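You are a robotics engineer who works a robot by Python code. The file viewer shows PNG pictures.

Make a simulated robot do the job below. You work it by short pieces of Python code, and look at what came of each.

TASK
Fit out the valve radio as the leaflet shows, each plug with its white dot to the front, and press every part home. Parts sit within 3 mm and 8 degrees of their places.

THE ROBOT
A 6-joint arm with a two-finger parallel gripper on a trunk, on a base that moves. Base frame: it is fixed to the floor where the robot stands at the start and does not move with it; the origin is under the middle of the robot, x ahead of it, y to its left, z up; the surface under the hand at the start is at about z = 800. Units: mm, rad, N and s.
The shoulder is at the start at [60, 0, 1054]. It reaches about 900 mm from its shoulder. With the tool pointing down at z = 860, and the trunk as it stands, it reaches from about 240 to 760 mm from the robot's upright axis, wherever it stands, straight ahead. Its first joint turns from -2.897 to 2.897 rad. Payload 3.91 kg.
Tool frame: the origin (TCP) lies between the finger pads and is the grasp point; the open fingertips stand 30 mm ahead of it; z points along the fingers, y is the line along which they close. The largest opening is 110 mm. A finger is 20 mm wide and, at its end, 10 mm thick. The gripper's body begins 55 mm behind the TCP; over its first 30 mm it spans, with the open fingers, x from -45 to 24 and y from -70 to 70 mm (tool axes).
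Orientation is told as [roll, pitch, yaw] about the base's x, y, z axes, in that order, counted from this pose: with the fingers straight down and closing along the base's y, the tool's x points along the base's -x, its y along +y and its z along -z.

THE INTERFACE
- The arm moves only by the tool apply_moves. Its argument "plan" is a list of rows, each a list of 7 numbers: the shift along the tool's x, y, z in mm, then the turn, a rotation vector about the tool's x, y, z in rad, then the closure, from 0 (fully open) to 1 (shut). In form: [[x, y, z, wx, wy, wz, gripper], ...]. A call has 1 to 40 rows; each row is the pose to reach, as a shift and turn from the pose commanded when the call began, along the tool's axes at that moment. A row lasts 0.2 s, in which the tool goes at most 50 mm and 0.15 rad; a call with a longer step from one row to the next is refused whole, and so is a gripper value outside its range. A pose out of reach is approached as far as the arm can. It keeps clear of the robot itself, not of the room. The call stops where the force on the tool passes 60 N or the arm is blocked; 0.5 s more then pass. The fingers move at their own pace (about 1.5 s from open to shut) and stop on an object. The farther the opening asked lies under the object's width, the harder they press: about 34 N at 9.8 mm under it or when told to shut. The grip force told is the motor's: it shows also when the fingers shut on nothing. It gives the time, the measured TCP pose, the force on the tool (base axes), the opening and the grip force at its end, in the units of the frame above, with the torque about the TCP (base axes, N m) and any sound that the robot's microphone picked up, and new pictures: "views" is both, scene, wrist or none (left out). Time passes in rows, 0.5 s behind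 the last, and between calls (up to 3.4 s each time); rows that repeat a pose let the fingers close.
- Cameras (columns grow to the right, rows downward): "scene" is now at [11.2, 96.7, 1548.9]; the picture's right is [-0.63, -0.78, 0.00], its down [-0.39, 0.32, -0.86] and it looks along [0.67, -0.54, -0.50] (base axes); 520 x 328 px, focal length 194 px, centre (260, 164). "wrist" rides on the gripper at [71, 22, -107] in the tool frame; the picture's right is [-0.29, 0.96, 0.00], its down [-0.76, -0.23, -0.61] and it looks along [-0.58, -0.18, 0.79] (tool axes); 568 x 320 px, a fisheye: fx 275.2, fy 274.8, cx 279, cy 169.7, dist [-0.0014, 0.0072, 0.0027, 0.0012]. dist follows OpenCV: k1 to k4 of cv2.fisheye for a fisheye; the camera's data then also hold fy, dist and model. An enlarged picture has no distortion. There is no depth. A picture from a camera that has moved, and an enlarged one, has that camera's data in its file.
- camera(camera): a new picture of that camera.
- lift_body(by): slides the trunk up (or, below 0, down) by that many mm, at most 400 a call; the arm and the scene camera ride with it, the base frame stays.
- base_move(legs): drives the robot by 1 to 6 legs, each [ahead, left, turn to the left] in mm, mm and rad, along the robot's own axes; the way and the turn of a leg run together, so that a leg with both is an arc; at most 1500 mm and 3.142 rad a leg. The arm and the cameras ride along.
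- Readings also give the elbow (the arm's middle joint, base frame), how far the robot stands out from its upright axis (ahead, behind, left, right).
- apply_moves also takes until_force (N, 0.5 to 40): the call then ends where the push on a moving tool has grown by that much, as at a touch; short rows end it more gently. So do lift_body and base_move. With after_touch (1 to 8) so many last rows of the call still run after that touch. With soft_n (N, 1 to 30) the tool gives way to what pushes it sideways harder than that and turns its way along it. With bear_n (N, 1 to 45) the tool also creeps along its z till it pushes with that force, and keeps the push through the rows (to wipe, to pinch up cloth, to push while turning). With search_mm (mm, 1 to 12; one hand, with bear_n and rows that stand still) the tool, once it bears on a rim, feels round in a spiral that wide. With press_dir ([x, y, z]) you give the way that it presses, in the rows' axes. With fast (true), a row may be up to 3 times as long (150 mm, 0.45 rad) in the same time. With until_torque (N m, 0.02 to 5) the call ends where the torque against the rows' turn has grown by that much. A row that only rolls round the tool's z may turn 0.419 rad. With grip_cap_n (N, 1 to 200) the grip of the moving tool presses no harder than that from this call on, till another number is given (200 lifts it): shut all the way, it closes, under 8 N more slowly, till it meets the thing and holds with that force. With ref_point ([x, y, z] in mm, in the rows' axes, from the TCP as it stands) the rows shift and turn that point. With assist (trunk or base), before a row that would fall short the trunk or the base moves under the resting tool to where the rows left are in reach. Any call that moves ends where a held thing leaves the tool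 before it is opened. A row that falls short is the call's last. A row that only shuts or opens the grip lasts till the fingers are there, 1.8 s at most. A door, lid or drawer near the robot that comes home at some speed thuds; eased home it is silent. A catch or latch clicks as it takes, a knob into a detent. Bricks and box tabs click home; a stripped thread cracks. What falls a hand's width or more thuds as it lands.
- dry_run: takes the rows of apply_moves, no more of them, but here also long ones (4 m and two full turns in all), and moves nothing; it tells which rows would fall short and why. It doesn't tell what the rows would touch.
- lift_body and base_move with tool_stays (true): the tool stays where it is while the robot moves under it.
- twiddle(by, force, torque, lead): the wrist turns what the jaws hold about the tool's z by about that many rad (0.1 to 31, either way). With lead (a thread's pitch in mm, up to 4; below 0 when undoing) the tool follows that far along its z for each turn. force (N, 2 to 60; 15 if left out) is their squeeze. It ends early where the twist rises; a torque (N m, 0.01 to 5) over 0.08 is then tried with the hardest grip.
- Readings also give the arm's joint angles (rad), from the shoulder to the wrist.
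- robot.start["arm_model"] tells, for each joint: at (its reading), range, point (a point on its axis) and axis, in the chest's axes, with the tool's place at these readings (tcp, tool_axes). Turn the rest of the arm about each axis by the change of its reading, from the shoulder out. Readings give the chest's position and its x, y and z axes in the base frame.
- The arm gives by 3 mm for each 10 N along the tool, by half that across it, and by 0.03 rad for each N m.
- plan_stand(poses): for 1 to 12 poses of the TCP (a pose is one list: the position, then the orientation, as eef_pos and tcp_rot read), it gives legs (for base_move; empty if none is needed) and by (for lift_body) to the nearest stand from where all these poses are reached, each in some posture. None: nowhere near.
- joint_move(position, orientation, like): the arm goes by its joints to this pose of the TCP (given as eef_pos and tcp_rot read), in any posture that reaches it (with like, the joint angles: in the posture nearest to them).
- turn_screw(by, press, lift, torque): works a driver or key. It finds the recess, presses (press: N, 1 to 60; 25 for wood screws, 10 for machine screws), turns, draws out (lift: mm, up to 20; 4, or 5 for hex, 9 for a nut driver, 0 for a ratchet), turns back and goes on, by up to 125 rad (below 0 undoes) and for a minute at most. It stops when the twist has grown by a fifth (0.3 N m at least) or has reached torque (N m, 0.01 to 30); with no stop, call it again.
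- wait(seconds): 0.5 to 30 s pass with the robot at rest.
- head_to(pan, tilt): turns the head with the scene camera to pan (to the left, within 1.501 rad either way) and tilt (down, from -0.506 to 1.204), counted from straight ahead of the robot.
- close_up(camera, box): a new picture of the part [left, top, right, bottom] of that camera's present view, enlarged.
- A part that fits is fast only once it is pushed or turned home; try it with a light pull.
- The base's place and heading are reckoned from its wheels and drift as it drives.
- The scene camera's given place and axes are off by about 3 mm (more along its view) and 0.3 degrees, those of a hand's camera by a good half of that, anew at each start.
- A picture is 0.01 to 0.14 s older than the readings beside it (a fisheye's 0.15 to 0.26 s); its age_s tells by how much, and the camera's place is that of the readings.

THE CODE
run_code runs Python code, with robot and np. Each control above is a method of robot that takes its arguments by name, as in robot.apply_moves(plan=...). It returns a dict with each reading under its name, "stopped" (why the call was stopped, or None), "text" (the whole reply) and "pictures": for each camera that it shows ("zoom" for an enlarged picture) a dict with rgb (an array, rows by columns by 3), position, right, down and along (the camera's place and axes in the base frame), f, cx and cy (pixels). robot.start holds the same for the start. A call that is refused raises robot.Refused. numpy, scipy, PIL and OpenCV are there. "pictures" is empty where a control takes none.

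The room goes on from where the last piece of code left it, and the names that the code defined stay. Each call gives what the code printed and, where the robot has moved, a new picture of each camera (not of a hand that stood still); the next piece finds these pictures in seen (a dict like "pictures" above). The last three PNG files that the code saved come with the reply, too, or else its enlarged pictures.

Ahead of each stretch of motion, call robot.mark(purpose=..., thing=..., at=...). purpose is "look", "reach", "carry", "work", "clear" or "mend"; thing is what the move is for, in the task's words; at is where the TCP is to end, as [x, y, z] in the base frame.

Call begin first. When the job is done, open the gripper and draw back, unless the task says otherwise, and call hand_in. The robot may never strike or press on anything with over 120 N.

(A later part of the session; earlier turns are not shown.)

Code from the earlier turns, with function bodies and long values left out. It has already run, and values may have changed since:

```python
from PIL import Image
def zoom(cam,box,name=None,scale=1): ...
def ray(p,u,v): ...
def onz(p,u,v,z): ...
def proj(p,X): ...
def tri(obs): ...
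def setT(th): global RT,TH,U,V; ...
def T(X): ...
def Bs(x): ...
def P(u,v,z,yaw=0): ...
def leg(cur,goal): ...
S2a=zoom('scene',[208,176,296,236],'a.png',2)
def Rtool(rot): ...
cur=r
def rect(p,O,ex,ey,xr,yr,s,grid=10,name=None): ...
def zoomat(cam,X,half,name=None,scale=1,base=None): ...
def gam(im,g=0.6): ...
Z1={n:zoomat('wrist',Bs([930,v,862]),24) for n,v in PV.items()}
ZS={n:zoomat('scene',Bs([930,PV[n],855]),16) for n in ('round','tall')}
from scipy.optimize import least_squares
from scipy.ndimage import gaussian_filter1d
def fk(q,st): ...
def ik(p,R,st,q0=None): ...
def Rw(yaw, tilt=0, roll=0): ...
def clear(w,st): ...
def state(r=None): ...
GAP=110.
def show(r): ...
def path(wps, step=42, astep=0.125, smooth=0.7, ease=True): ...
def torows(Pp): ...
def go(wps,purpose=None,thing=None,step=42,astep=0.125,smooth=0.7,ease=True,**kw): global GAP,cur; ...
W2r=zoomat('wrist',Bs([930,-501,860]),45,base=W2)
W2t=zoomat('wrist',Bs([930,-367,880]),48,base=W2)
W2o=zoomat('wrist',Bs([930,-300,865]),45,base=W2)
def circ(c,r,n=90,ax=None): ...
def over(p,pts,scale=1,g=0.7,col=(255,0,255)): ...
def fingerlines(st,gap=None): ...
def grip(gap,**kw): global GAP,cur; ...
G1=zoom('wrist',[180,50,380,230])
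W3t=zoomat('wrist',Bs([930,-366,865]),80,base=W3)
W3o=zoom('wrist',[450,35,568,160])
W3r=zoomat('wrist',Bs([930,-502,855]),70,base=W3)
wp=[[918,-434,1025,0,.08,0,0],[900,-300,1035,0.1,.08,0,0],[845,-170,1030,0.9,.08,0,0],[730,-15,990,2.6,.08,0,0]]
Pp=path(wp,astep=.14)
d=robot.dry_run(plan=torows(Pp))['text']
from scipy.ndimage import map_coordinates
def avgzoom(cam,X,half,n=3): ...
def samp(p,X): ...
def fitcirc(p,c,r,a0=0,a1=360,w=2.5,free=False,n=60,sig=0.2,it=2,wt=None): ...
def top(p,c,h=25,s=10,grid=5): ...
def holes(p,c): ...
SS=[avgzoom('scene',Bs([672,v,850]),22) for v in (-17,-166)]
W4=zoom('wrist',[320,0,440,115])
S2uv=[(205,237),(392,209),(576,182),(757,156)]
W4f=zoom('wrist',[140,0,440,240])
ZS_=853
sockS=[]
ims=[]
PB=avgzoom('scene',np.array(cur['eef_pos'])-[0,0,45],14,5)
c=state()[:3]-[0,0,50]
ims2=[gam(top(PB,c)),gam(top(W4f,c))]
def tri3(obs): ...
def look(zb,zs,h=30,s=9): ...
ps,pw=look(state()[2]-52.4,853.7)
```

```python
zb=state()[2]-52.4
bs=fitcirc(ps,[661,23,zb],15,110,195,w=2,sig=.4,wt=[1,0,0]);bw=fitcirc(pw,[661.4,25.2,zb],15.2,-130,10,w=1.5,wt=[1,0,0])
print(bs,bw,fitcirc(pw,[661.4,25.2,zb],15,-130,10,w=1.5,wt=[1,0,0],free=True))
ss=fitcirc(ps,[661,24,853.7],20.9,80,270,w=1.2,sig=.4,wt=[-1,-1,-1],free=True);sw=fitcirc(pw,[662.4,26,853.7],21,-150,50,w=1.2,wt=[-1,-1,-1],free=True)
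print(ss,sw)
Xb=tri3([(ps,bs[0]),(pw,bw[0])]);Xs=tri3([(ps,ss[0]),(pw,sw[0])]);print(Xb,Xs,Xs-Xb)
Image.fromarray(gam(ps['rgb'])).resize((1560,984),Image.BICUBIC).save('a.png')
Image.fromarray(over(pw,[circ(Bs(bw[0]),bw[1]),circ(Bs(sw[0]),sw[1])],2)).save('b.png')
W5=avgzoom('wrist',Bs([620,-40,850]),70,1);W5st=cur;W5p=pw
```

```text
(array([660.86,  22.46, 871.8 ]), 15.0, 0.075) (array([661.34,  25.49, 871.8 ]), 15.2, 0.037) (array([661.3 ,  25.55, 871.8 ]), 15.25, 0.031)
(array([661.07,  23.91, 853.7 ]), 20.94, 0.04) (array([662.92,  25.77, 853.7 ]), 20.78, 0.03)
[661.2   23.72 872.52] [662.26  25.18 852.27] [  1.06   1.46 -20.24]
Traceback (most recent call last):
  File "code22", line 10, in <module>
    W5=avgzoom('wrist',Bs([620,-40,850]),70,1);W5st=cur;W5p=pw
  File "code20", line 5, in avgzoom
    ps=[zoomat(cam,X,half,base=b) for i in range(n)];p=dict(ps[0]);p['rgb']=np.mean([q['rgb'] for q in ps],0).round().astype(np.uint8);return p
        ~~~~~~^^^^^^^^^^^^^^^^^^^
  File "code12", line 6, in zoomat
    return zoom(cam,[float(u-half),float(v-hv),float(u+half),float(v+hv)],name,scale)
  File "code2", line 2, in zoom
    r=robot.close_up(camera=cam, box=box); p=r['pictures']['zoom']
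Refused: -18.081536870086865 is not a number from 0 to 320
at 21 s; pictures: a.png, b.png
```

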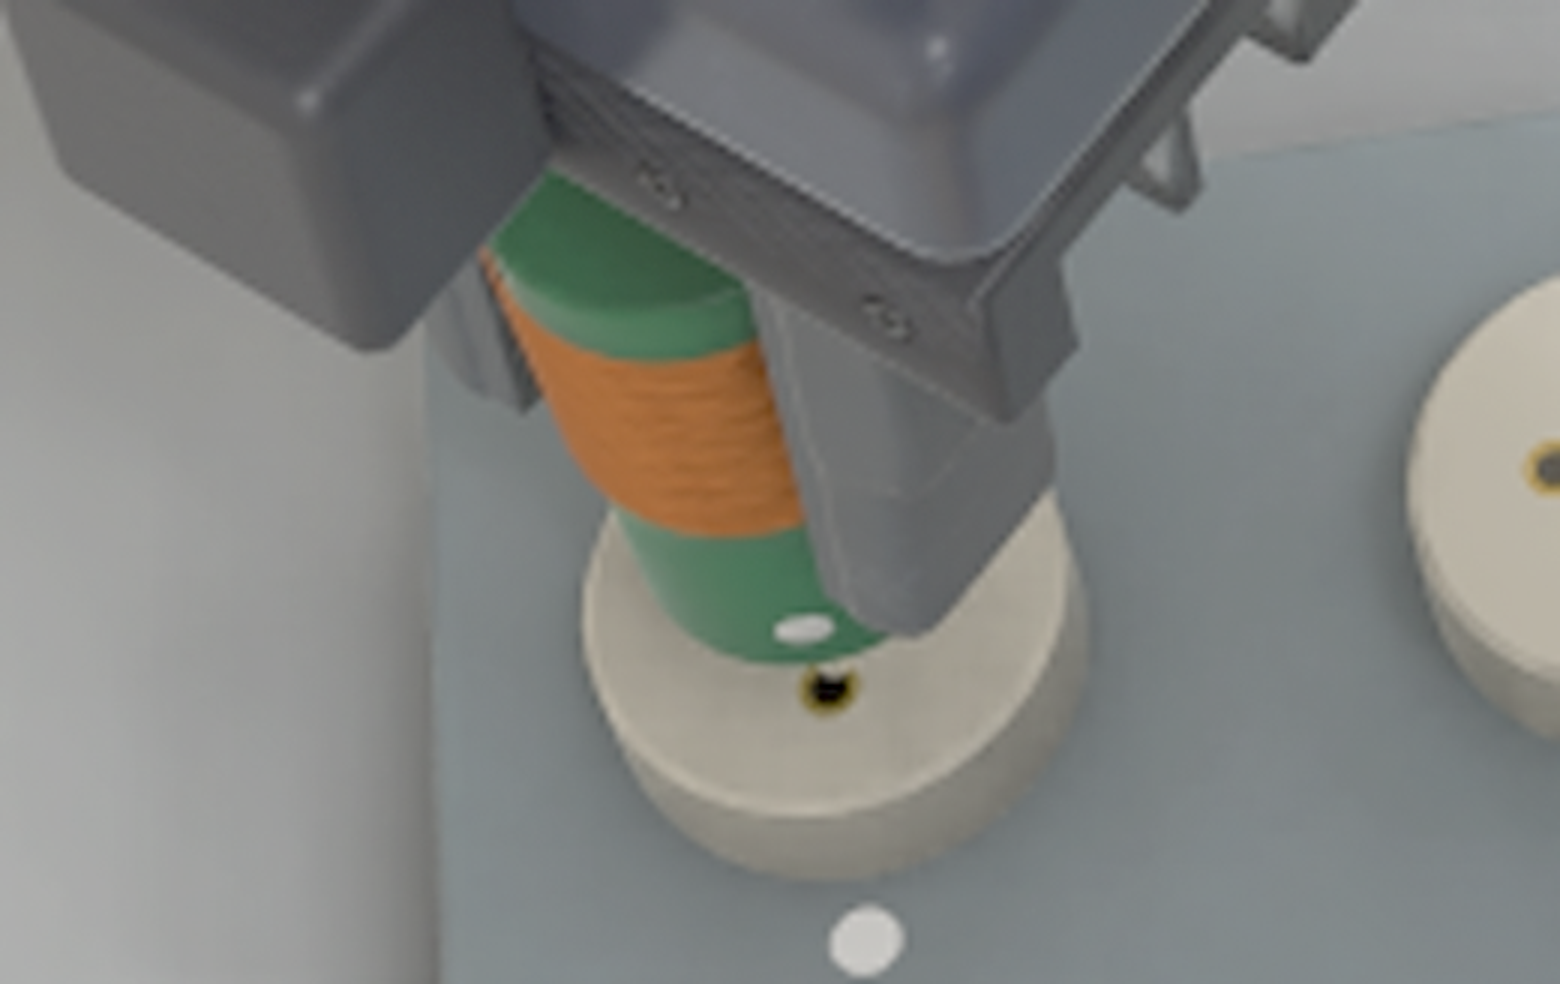

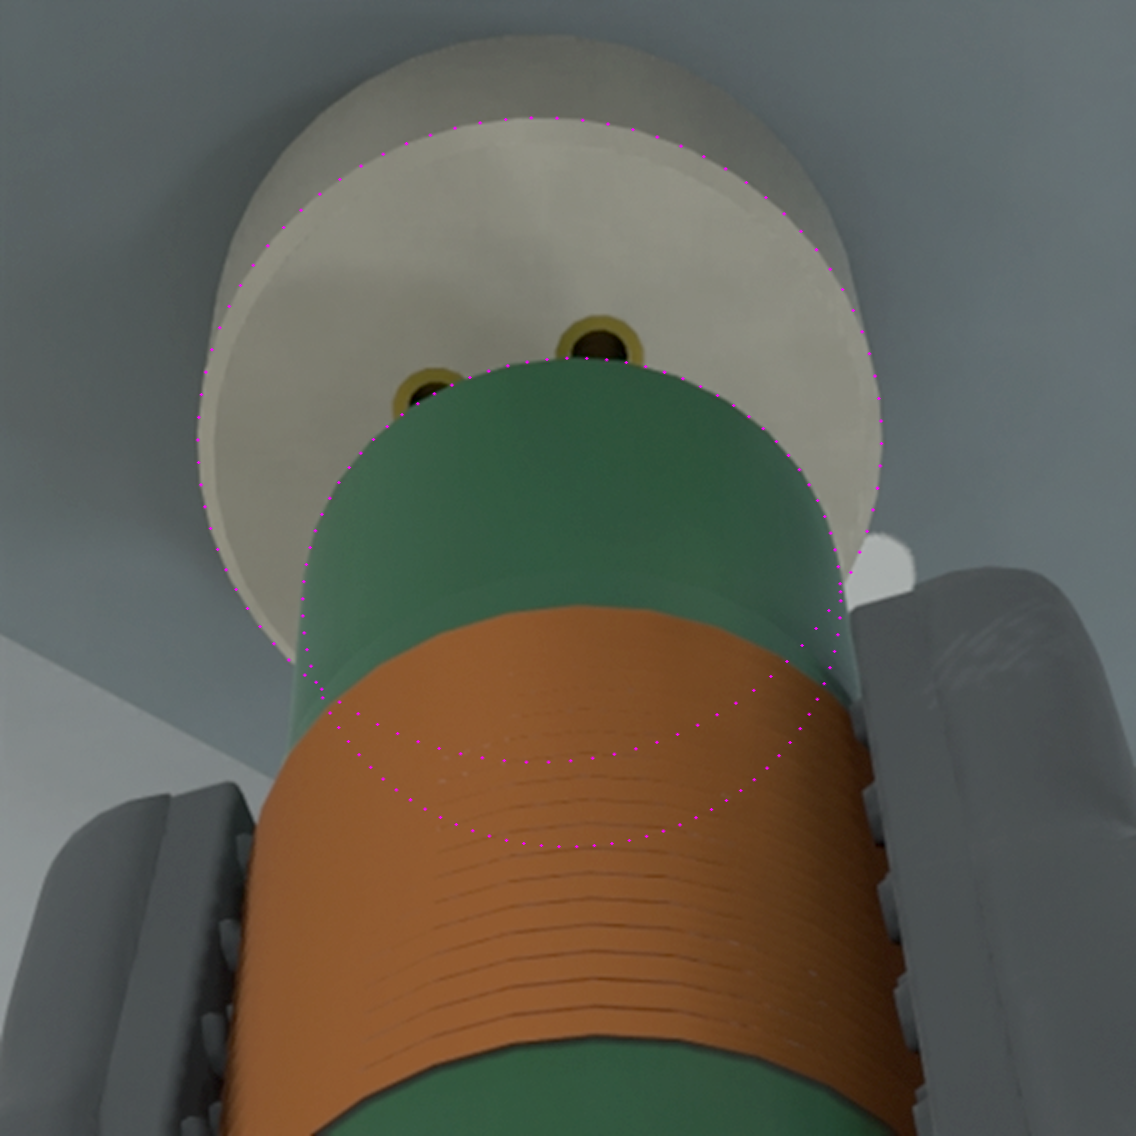

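```python
def zoomat(cam,X,half,name=None,scale=1,base=None):
    p=base if base is not None else robot.camera(camera=cam)['pictures'][cam]
    u,v=proj(p,X)[0];H,Wd=p['rgb'].shape[:2]
    hv=half if cam=='wrist' else half*328/520
    return zoom(cam,[float(max(0,u-half)),float(max(0,v-hv)),float(min(Wd,u+half)),float(min(H,v+hv))],name,scale)
W5=zoom('wrist',[300,0,440,130]);W5st=cur;W5p=pw
def rel(*ds):
    s=state();return [s+np.r_[d,np.zeros(7-len(d))] for d in ds]
go(rel([1,1.5,-3,-.01],[1,1.5,-19,-.01]),'carry','green coil plug',step=1.8,until_force=5)
ps,pw=look(state()[2]-51.7,853.0)
```

```text
stopped: stopped in row 10: the force on the tool changed by as much as was asked; the commanded pose now lies on the row's line, as far along as the tool got | uvz [664.83  27.55 913.4 ] yaw,tilt,roll [2.433, 0.077, 0.002] F(uvz) [-0.64  0.06 -3.9 ] tq [0.03 0.02 0.03] gap 29.8 28.5 q [-0.635, 0.805, 0.0, 1.765, 0.131, 0.593, -1.911] out 440.0
  > joints allow a turn about the tool's z of: [4.887, -1.047]
  > stopped in row 10: the force on the tool changed by as much as was asked; the commanded pose now lies on the row's line, as far along as the tool got
at 23 s; pictures: scene, wrist, a.png
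```

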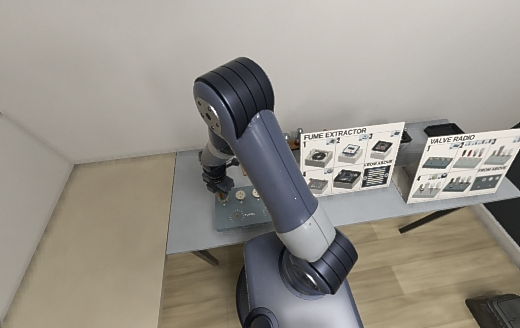

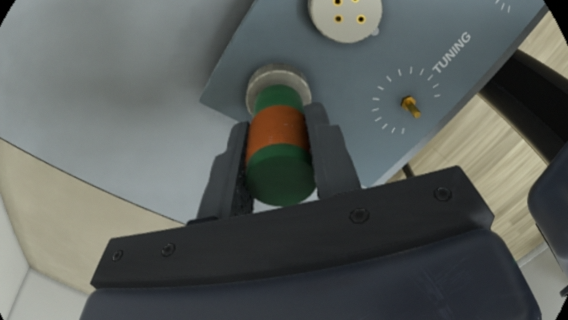

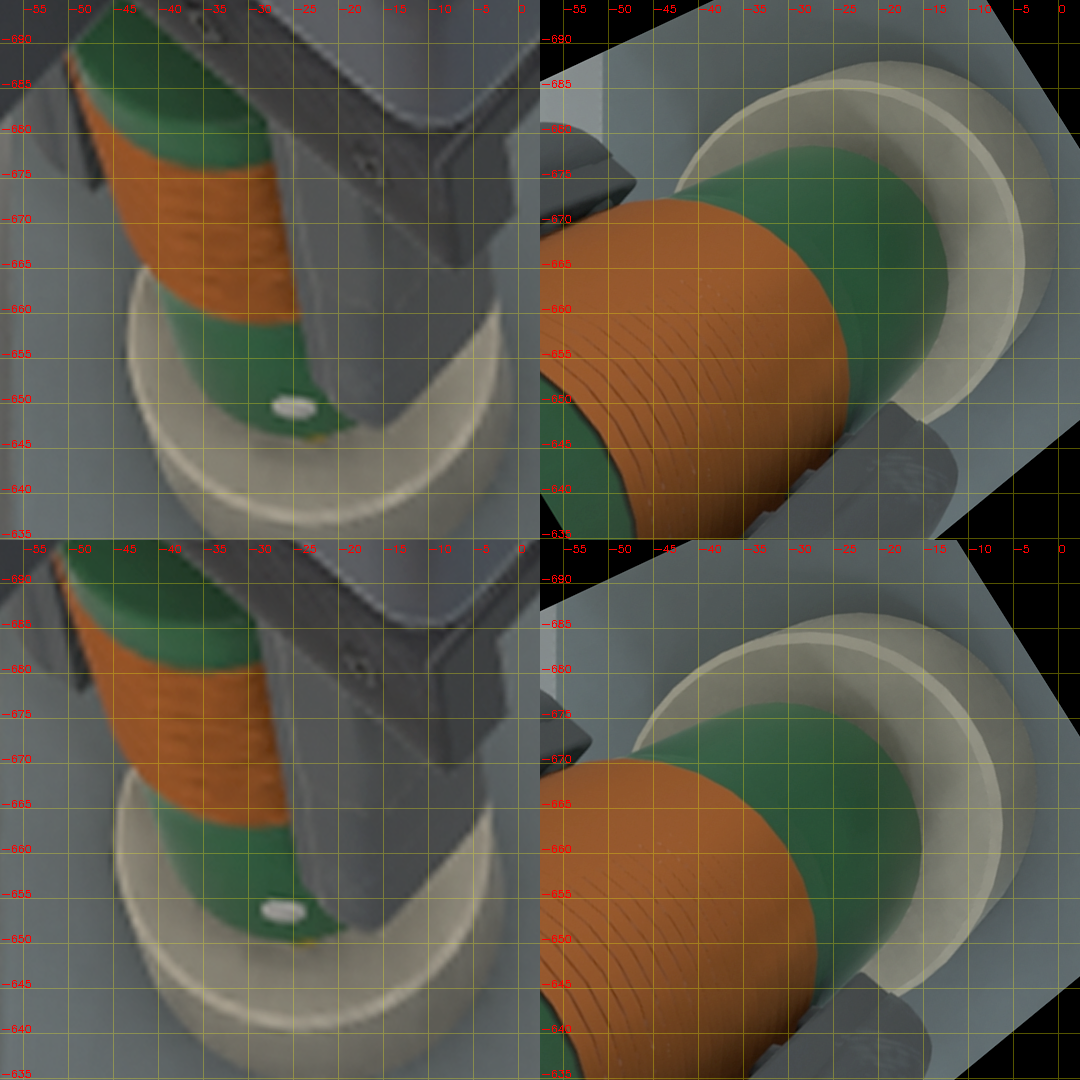

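```python
def meas(ps,pw,zb,guess_s,guess_w,sock,yaw,sa=(110,195),wt=[1,0,0],zs=852.3,rb=15,ssa=(80,270)):
    ca=np.degrees(yaw)+180-17
    bs=fitcirc(ps,[*guess_s,zb],rb,*sa,w=2.5,sig=.4,wt=wt,it=3);bw=fitcirc(pw,[*guess_w,zb],rb*1.013,ca-70,ca+70,w=2,wt=wt,it=3)
    ss=fitcirc(ps,[sock[0]-.5,sock[1]-1,zs],20.95,*ssa,w=1.5,sig=.4,wt=[-1,-1,-1],it=3);sw=fitcirc(pw,[sock[0],sock[1]+1.5,zs],21,ca-90,ca+90,w=2,wt=[-1,-1,-1],free=True,it=3)
    print(bs,bw);print(ss,sw)
    Xb=tri3([(ps,bs[0]),(pw,bw[0])]);Xs=tri3([(ps,ss[0]),(pw,sw[0])]);print('base',Xb,'socket',Xs,'to go',Xs-Xb)
    a=over(ps,[circ(Bs(bs[0]),bs[1],40),circ(Bs(ss[0]),ss[1],40)],568/328);b=over(pw,[circ(Bs(bw[0]),bw[1],40),circ(Bs(sw[0]),sw[1],40)],1)
    Image.fromarray(np.hstack([a[:568,150:-150],b])).save('b.png')
    return Xs-Xb
meas(ps,pw,state()[2]-51.7,(661,24.5),(663,27.5),(662.3,25.2),state()[3])
```

```text
(array([661.22,  23.68, 861.7 ]), 15.0, 0.078) (array([663.47,  27.42, 861.7 ]), 15.19, 0.004)
(array([661.78,  24.05, 852.3 ]), 20.95, 0.044) (array([662.98,  27.95, 852.3 ]), 21.55, 0.035)
base [662.63  25.73 860.73] socket [662.55  25.86 852.49] to go [-0.09  0.13 -8.23]
at 23 s; pictures: b.png
```

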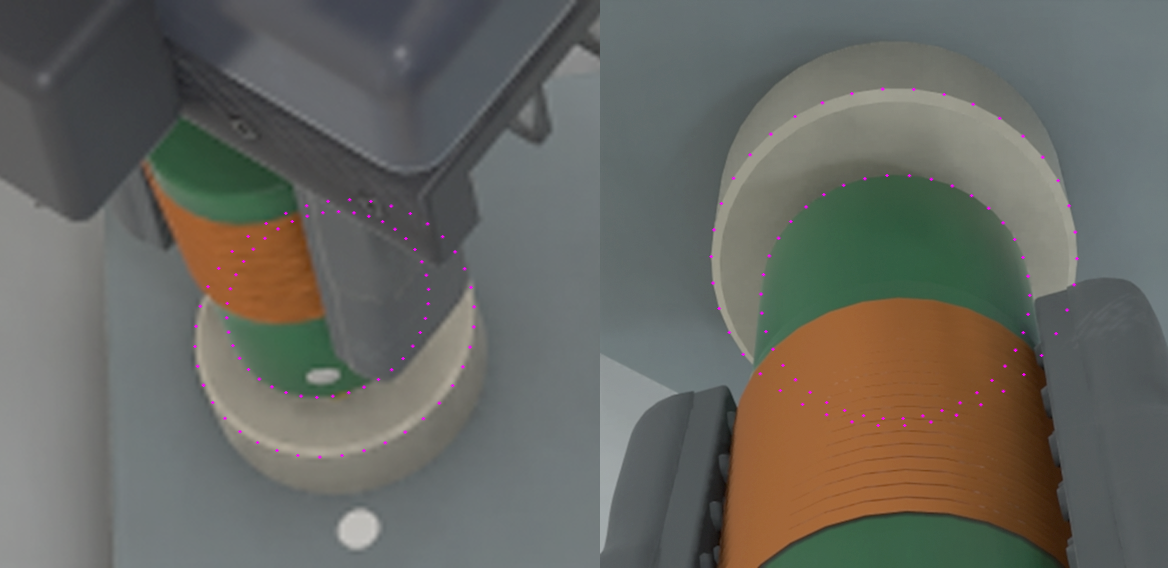

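```python
def press(n,thing,rows=6,**kw):
    global cur
    R0=Rtool(cur['tcp_rot']);d=R0.T@np.array([0,0,-1.])
    robot.mark(purpose='work',thing=thing,at=[float(x) for x in np.array(cur['eef_pos'])-[0,0,kw.pop('dz',8)]])
    cur=robot.apply_moves(plan=[[0,0,0,0,0,0,float(1-GAP/110)]]*rows,bear_n=n,press_dir=[float(x) for x in d],**kw);show(cur)
press(25,'green coil plug')
ps,pw=look(state()[2]-52,853.0)
meas(ps,pw,state()[2]-52,(661,24),(663,27.5),(662.3,25.2),state()[3])
```

```text
stopped: None | uvz [666.09  26.34 905.1 ] yaw,tilt,roll [2.435, 0.078, 0.0] F(uvz) [-3.12  2.02 22.5 ] tq [-0.03  0.12 -0.03] gap 29.8 27.9 q [-0.634, 0.827, 0.0, 1.761, 0.138, 0.574, -1.922] out 439.0
  > mean force: [0.11, 1.87, 13.21]
  > joints allow a turn about the tool's z of: [4.887, -1.047]
  > heard: snap
(array([661.81,  23.83, 853.1 ]), 15.0, 0.079) (array([662.65,  27.11, 853.1 ]), 15.19, 0.043)
(array([661.69,  24.07, 852.3 ]), 20.95, 0.041) (array([662.57,  27.16, 852.3 ]), 21.48, 0.035)
base [662.34  25.26 853.49] socket [662.25  25.45 852.55] to go [-0.09  0.19 -0.94]
at 25 s; pictures: scene, wrist, a.png, b.png
```

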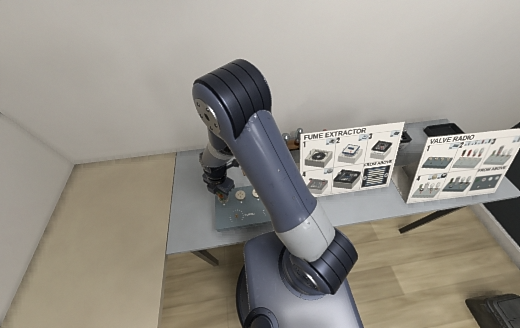

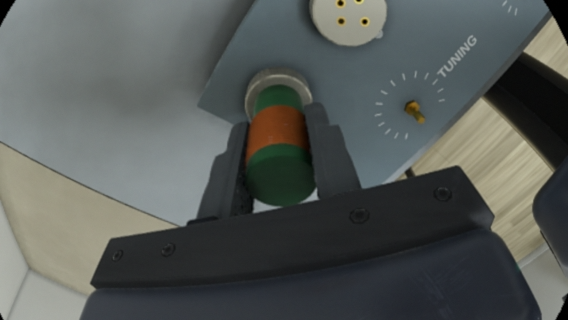

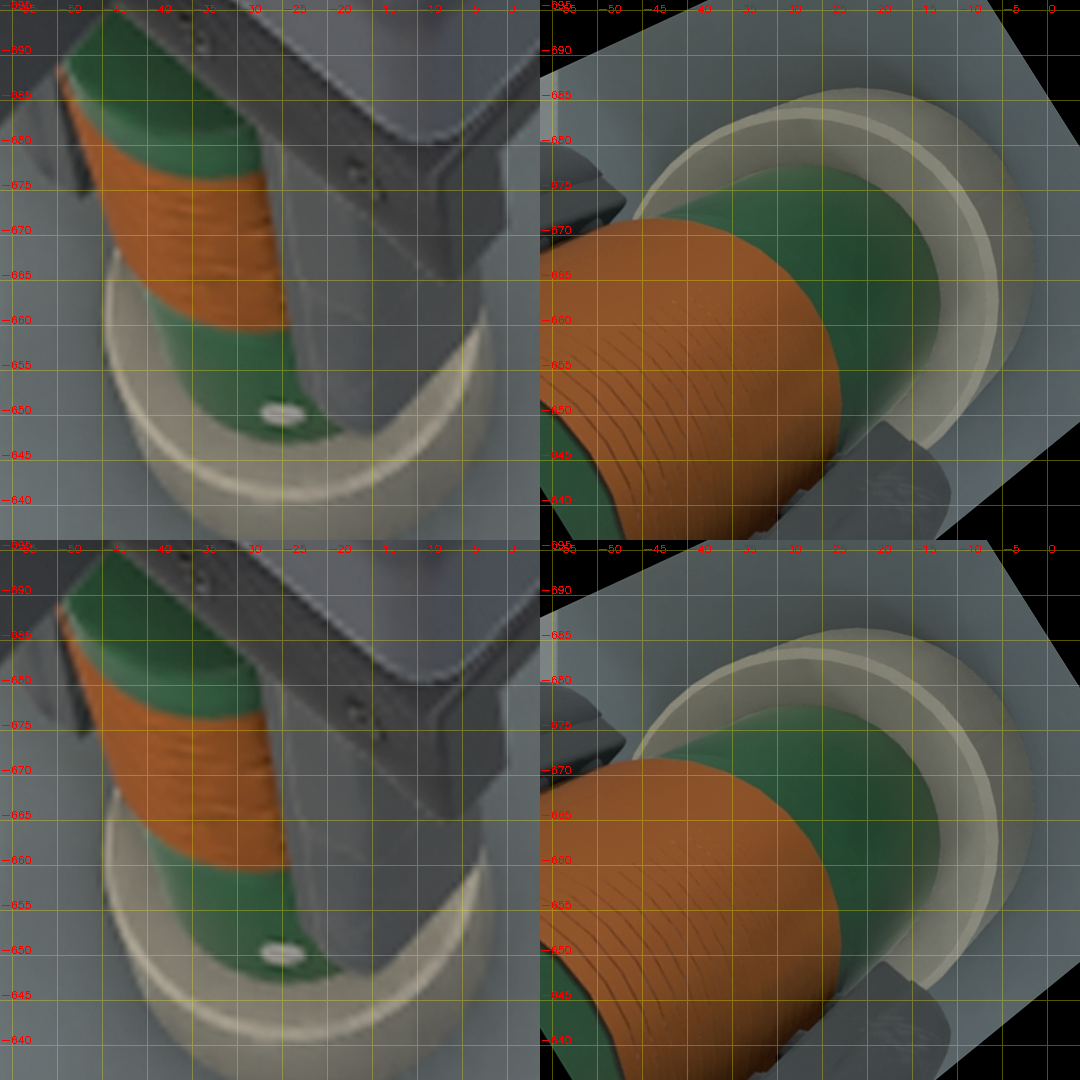

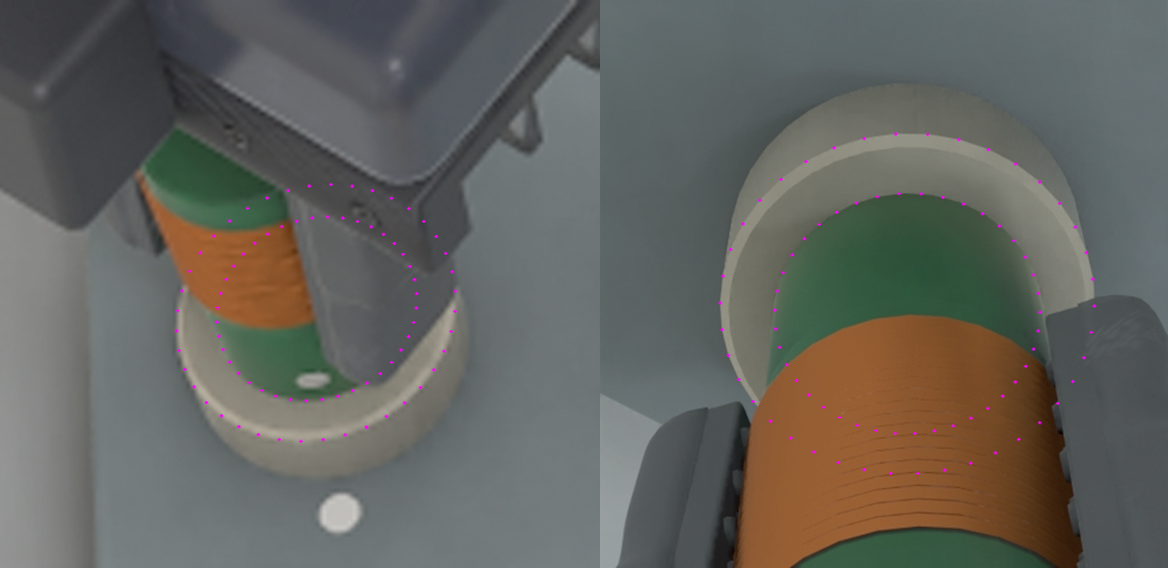

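```python
def pull(thing,n=4):
    F=T(cur['ft_force']);go(rel([0,0,(F[2]+n)*0.3]),'work',thing,step=4)
z0=state()[2];pull('green coil plug');print(state()[2]-z0)
```

```text
stopped: None | uvz [666.09  26.34 905.1 ] yaw,tilt,roll [2.433, 0.075, -0.001] F(uvz) [0.95 0.74 3.  ] tq [ 0.09 -0.01 -0.01] gap 29.8 28.0 q [-0.635, 0.822, 0.0, 1.766, 0.138, 0.572, -1.92] out 439.0
  > joints allow a turn about the tool's z of: [4.887, -1.047]
0.0
at 25 s; pictures: scene, wrist
```

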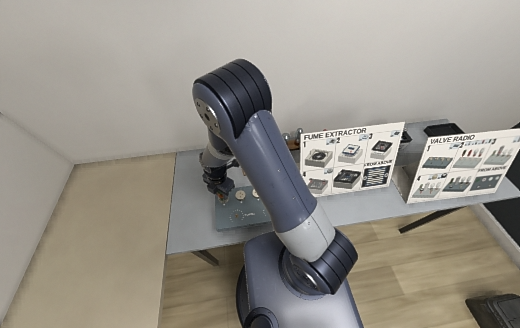

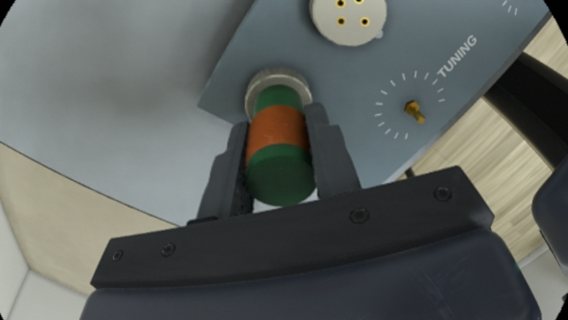

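```python
def pull(thing,n=4):
    z0=state()[2];F=T(cur['ft_force']);go(rel([0,0,(F[2]+n)*0.4]),'work',thing,step=4);print('rose',state()[2]-z0)
pull('green coil plug')
```

```text
stopped: None | uvz [666.15  26.26 905.1 ] yaw,tilt,roll [2.433, 0.076, -0.001] F(uvz) [-0.39  3.33 -5.4 ] tq [ 0.15 -0.03  0.01] gap 29.8 27.8 q [-0.634, 0.822, 0.0, 1.768, 0.14, 0.572, -1.923] out 439.0
  > joints allow a turn about the tool's z of: [4.887, -1.047]
rose 0.0
at 26 s; pictures: scene, wrist
```

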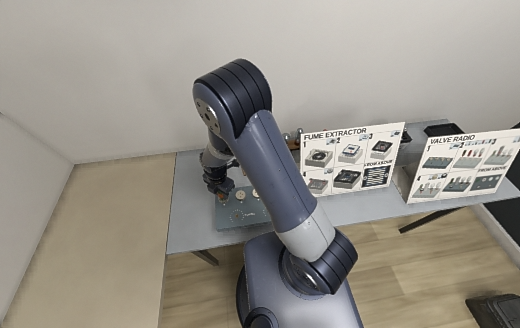

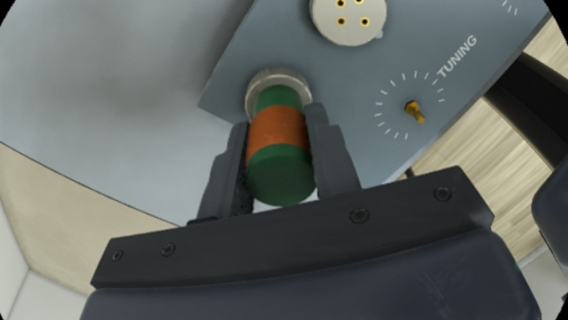

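```python
print('green',fitcirc(G1,[931,-434.5,818],15.2,95,235,wt=[1,0,0]))
print('red',fitcirc(W3r,[931,-502.5,818],15.2,65,205,wt=[1,0,0]),fitcirc(W2r,[931,-502.5,818],15.2,65,205,wt=[1,0,0]))
print('tall',fitcirc(W3t,[930,-366,818],15.2,140,280,wt=[0,1,0]),fitcirc(W2t,[930,-366,818],15.2,140,280,wt=[0,1,0]))
print('round',fitcirc(W3t,[930,-298,818],15.2,165,305,wt=[1,0,0]),fitcirc(W2o,[930,-298,818],15.2,165,305,wt=[1,0,0]))
s=state()
robot.mark(purpose='clear',thing='green coil plug',at=[float(x) for x in Bs([s[0],s[1],985])])
grip(46)
go(rel([2,-1,80]),step=35)
wp=[[845,-170,1025,0.9,.08,0,46],[900,-300,1025,0.1,.08,0,46],[915,-490,1010,0,.08,0,46],[927,-503,945,0,.08,0,46]]
Pp=path(wp,astep=.14);d=robot.dry_run(plan=torows(Pp))['text'];print(len(Pp),d)
if d.startswith('every'):
    go(wp,'reach','red valve',astep=.14)
    W6=avgzoom('wrist',Bs([931,-502.5,855]),50,2);W6st=cur
    f=fitcirc(W6,[931,-502.5,818],15.2,95,235,wt=[1,0,0]);print(f)
    Image.fromarray(over(W6,[circ(Bs([*f[0][:2],z]),r_,50) for z,r_ in ((818,15.2),(842,15.2),(876,15.2),(886,11))],2)).save('a.png')
    zoomat('scene',Bs([662,0,870]),25,'b.png',2)
```

```text
green (array([ 931.41, -434.54,  818.  ]), 15.2, 0.038)
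red (array([ 931.85, -503.08,  818.  ]), 15.2, 0.035) (array([ 930.8 , -502.65,  818.  ]), 15.2, 0.035)
tall (array([ 930.88, -365.86,  818.  ]), 15.2, 0.031) (array([ 929.63, -366.08,  818.  ]), 15.2, 0.028)
round (array([ 930.35, -297.13,  818.  ]), 15.2, 0.026) (array([ 929.04, -297.68,  818.  ]), 15.2, 0.027)
stopped: None | uvz [666.4   26.42 905.  ] yaw,tilt,roll [2.433, 0.076, 0.0] F(uvz) [-0.66  0.28 -0.7 ] tq [-0.03  0.01  0.01] gap 45.5 0.1 q [-0.634, 0.824, 0.0, 1.765, 0.14, 0.574, -1.922] out 440.0
  > mean force: [0.03, 0.54, -0.15]
  > joints allow a turn about the tool's z of: [4.887, -1.047]
stopped: None | uvz [666.97  24.64 986.7 ] yaw,tilt,roll [2.433, 0.076, 0.0] F(uvz) [-0.25 -0.16 -0.8 ] tq [ 0.03 -0.03 -0.03] gap 45.5 0.0 q [-0.627, 0.625, 0.0, 1.756, 0.108, 0.78, -1.888] out 442.0
  > joints allow a turn about the tool's z of: [4.887, -1.047]
25 every row is in reach
stopped: None | uvz [ 925.19 -502.68  944.8 ] yaw,tilt,roll [-0.003, 0.078, 0.002] F(uvz) [ 0.22 -0.33  0.2 ] tq [-0.03 -0.01 -0.03] gap 45.5 0.1 q [0.469, 1.18, 0.0, 0.792, 0.04, 1.101, -0.489] out 675.0
  > joints allow a turn about the tool's z of: [3.491, -2.443]
(array([ 930.26, -502.12,  818.  ]), 15.2, 0.032)
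at 35 s; pictures: scene, wrist, a.png, b.png
```

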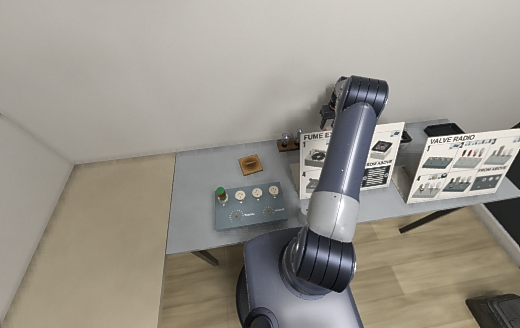

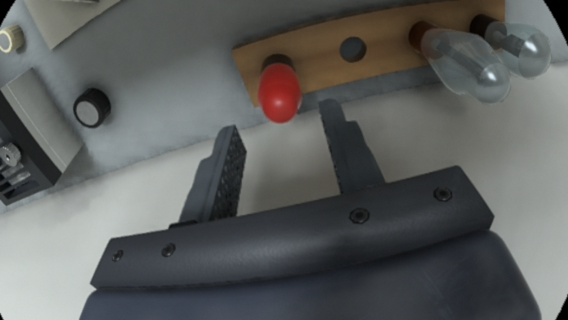

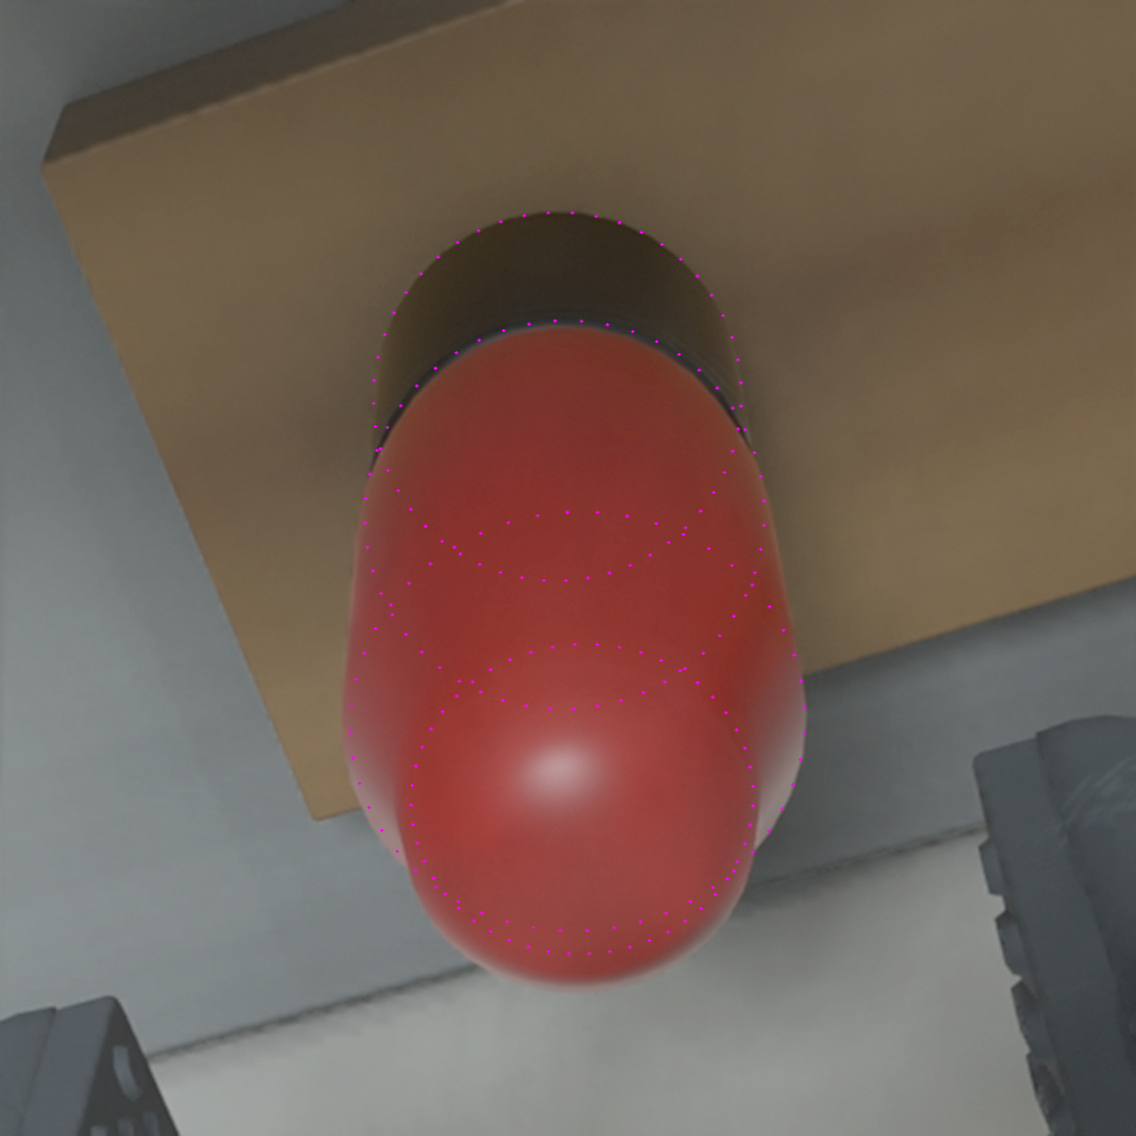

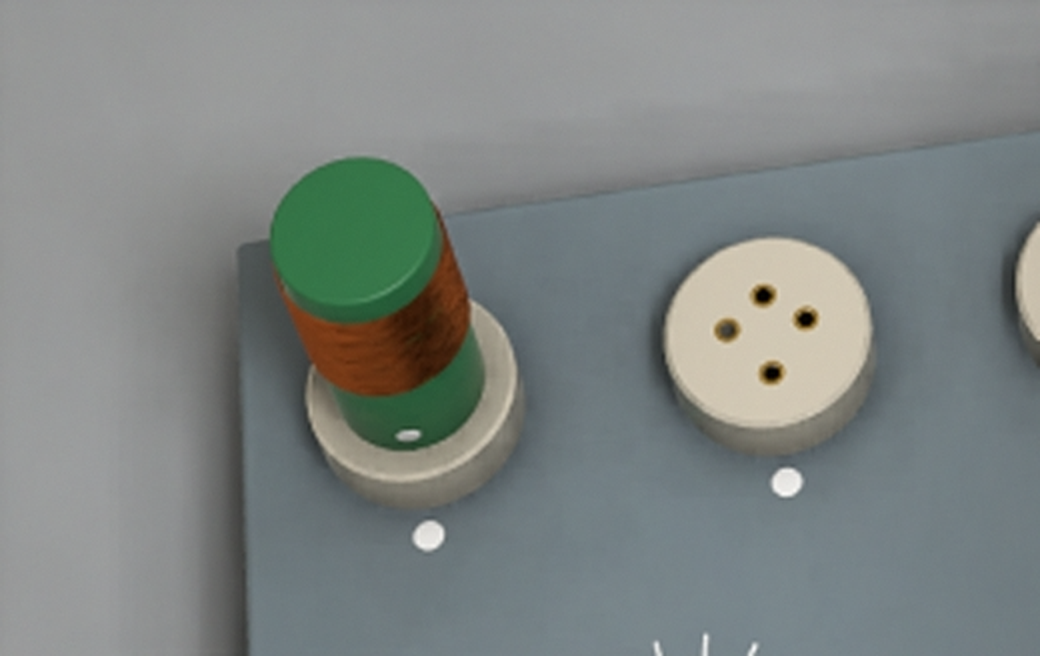

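```python
W6k=zoom('wrist',[0,0,130,140]);W6t=zoom('wrist',[0,20,40,62]);W6b=zoom('wrist',[65,80,120,135]);W6e=zoom('wrist',[0,60,130,220]);W6v=zoom('wrist',[400,0,560,110])
go([[928.6,-503.1,915,0,.08,0.001,46],[928.8,-503.1,868,0,.08,0.001,46]],'reach','red valve',step=28)
G1=zoom('wrist',[200,60,360,220]);f=fitcirc(G1,[931,-502.5,818],15.2,95,235,wt=[1,0,0]);print(f,f[0]-state()[:3])
if abs(f[0][1]-0.7-state()[1])<1.5 and np.linalg.norm(cur['ft_force'])<3:
    grip(0,grip_cap_n=30)
    G2=zoom('wrist',[200,60,360,220]);G2st=cur
    go(rel([0,0,28]),'carry','red valve',step=14)
    G3=zoom('wrist',[200,60,360,220]);G3st=cur
    Image.fromarray(np.hstack([gam(G1['rgb']),gam(G2['rgb']),gam(G3['rgb'])])).save('a.png')
Image.fromarray(np.hstack([gam(W6k['rgb']),gam(W6v['rgb'])])).save('b.png')
```

```text
stopped: None | uvz [ 928.84 -503.88  869.3 ] yaw,tilt,roll [-0.003, 0.074, 0.003] F(uvz) [ 0.91 -0.12 -1.1 ] tq [ 0.02 -0.01  0.  ] gap 45.5 0.1 q [0.468, 1.323, 0.0, 0.749, 0.044, 1.004, -0.492] out 678.0
  > joints allow a turn about the tool's z of: [3.491, -2.443]
(array([ 930.29, -502.86,  818.  ]), 15.2, 0.061) [  1.46   1.01 -51.3 ]
stopped: None | uvz [ 928.42 -504.15  869.6 ] yaw,tilt,roll [-0.006, 0.082, 0.002] F(uvz) [ 0.    0.36 -0.1 ] tq [-0.01  0.01 -0.02] gap 30.0 28.0 q [0.469, 1.318, 0.0, 0.759, 0.047, 0.993, -0.494] out 677.0
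  > mean force: [-0.08, 0.02, -0.07]
  > joints allow a turn about the tool's z of: [3.491, -2.443]
stopped: None | uvz [ 927.71 -502.7   896.7 ] yaw,tilt,roll [-0.005, 0.083, 0.001] F(uvz) [ 0.8  -0.31  0.2 ] tq [ 0.02  0.01 -0.02] gap 29.9 28.5 q [0.468, 1.265, 0.0, 0.775, 0.045, 1.028, -0.492] out 677.0
  > joints allow a turn about the tool's z of: [3.491, -2.443]
at 39 s; pictures: scene, wrist, a.png, b.png
```

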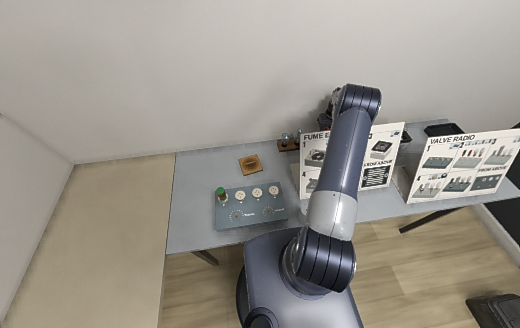

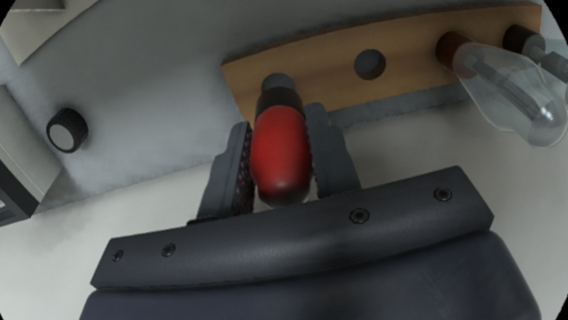

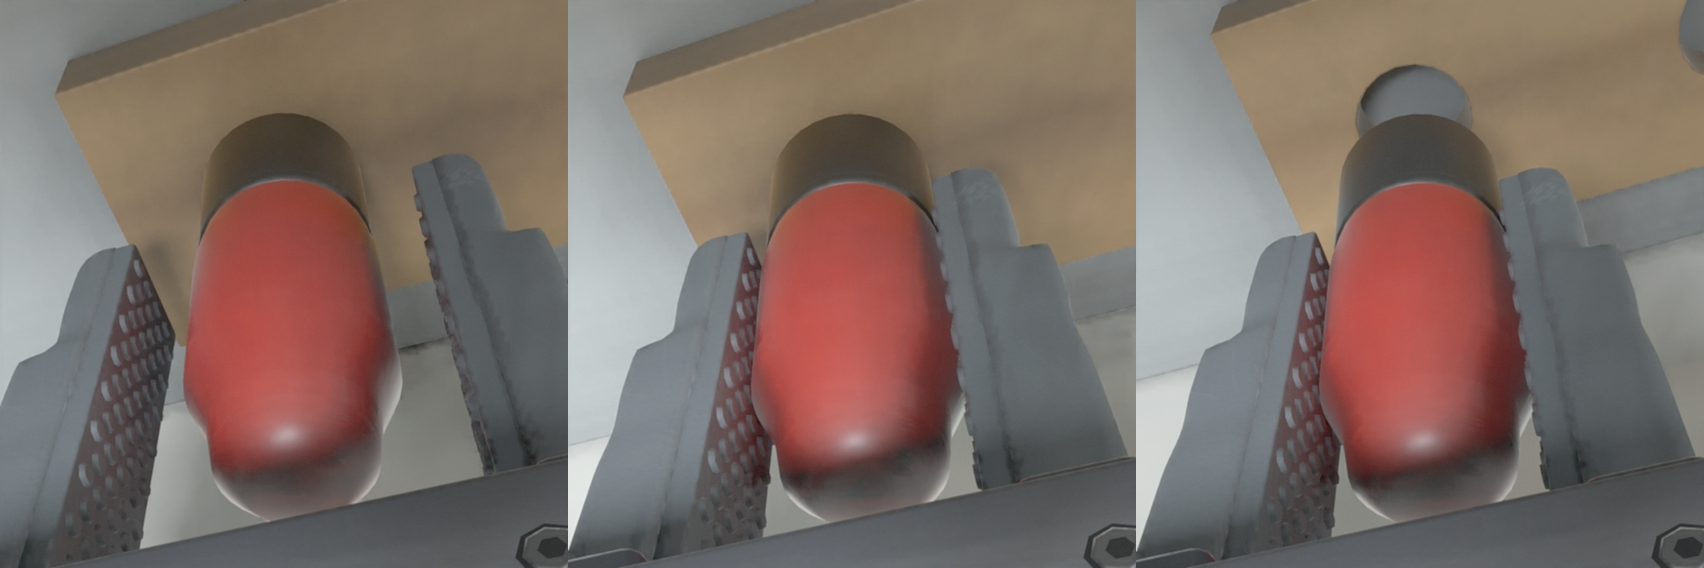

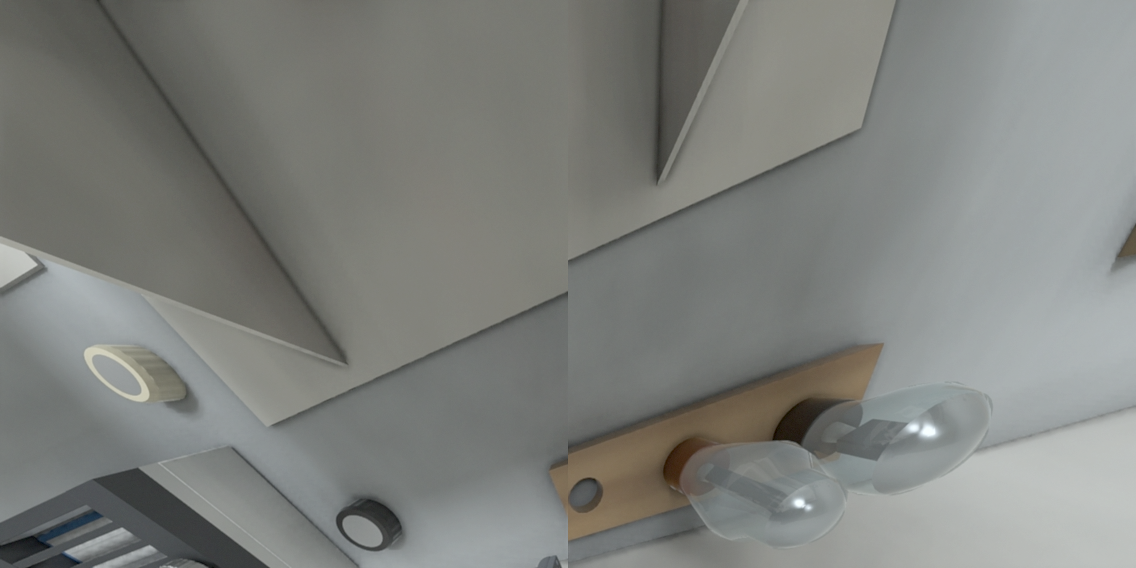

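```python
wp=[[916,-490,1025,0,.082,0.002,0],[900,-300,1035,0.1,.082,0.002,0],[845,-180,1030,0.9,.082,0.002,0],[735,-62,995,2.4,.082,0.002,0]]
Pp=path(wp,astep=.14);d=robot.dry_run(plan=torows(Pp))['text'];print(len(Pp),d)
if d.startswith('every'):
    go(wp,'carry','red valve',astep=.14)
    ps,pw=look(state()[2]-54,853)
    Image.fromarray(gam(ps['rgb'])).resize((1040,656),Image.BICUBIC).save('b.png')
```

```text
26 every row is in reach
stopped: None | uvz [734.65 -61.32 995.7 ] yaw,tilt,roll [2.401, 0.081, 0.007] F(uvz) [ 0.45  0.41 -0.8 ] tq [-0.    0.02 -0.01] gap 29.9 28.2 q [-0.36, 0.642, 0.0, 1.686, 0.093, 0.859, -2.108] out 507.0
  > joints allow a turn about the tool's z of: [5.061, -0.873]
at 44 s; pictures: scene, wrist, a.png, b.png
```

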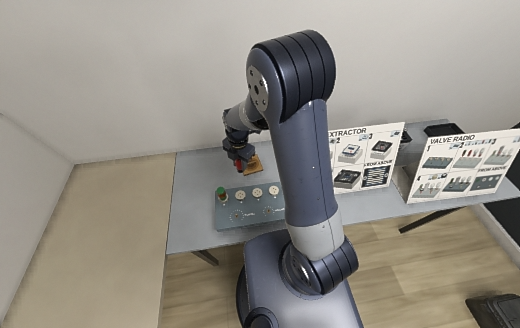

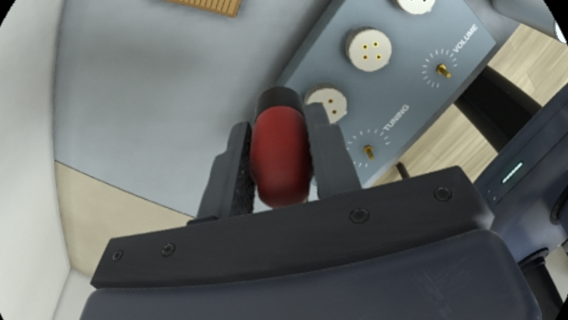

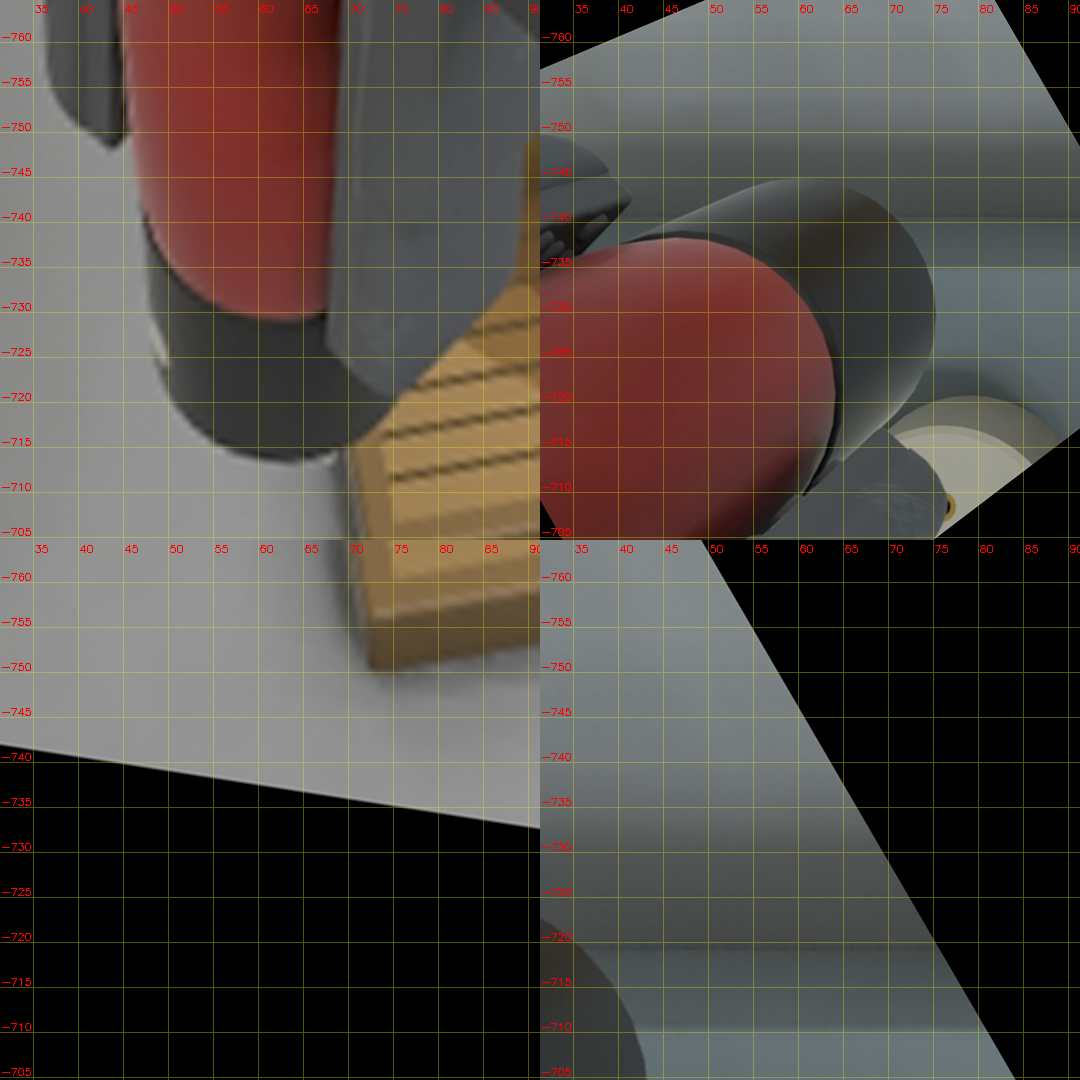

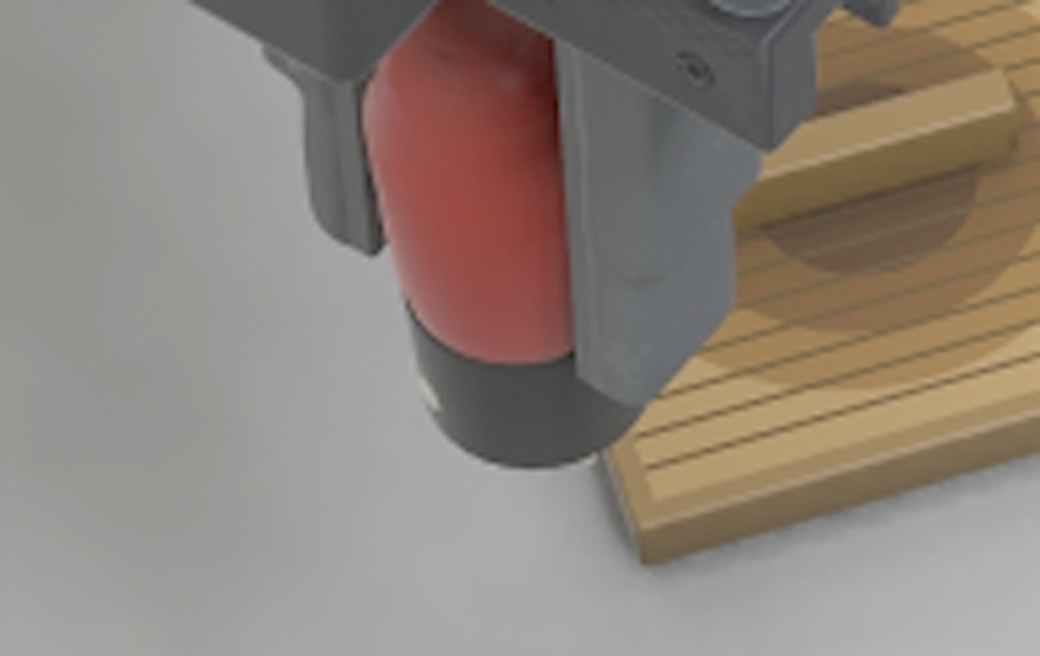

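```python
def enh(im):
    g=im.astype(float);lo,hi=np.percentile(g,1),np.percentile(g,90);return np.clip((g-lo)/(hi-lo)*230,0,255).astype(np.uint8)
r1=[enh(top(p,[930,-366,855],18,10,0)) for p in (Z1['tall'],W2t,W3t,ZS['tall'])]
r2=[enh(top(p,[930,-298,855],18,10,0)) for p in (Z1['round'],W2o,W3o,W6v)]
Image.fromarray(np.vstack([np.hstack(r1),np.hstack(r2)])).save('a.png')
W7=zoom('wrist',[330,0,480,110]);W7st=cur
W7c=zoom('wrist',[470,0,568,70],'b.png',1.5)
zb=state()[2]-54
bs=fitcirc(ps,[728.2,-63,zb],15,110,195,w=2,sig=.4,wt=[1,0,0]);bw=fitcirc(pw,[729.8,-60,zb],15.2,-130,10,w=1.5,wt=[1,1,1]);print(bs,bw,tri3([(ps,bs[0]),(pw,bw[0])])-state()[:3])
```

```text
(array([728.28, -63.  , 941.7 ]), 15.0, 0.04) (array([729.66, -60.02, 941.7 ]), 15.2, 0.041) [ -5.46  -0.34 -53.87]
at 44 s; pictures: a.png, b.png
```

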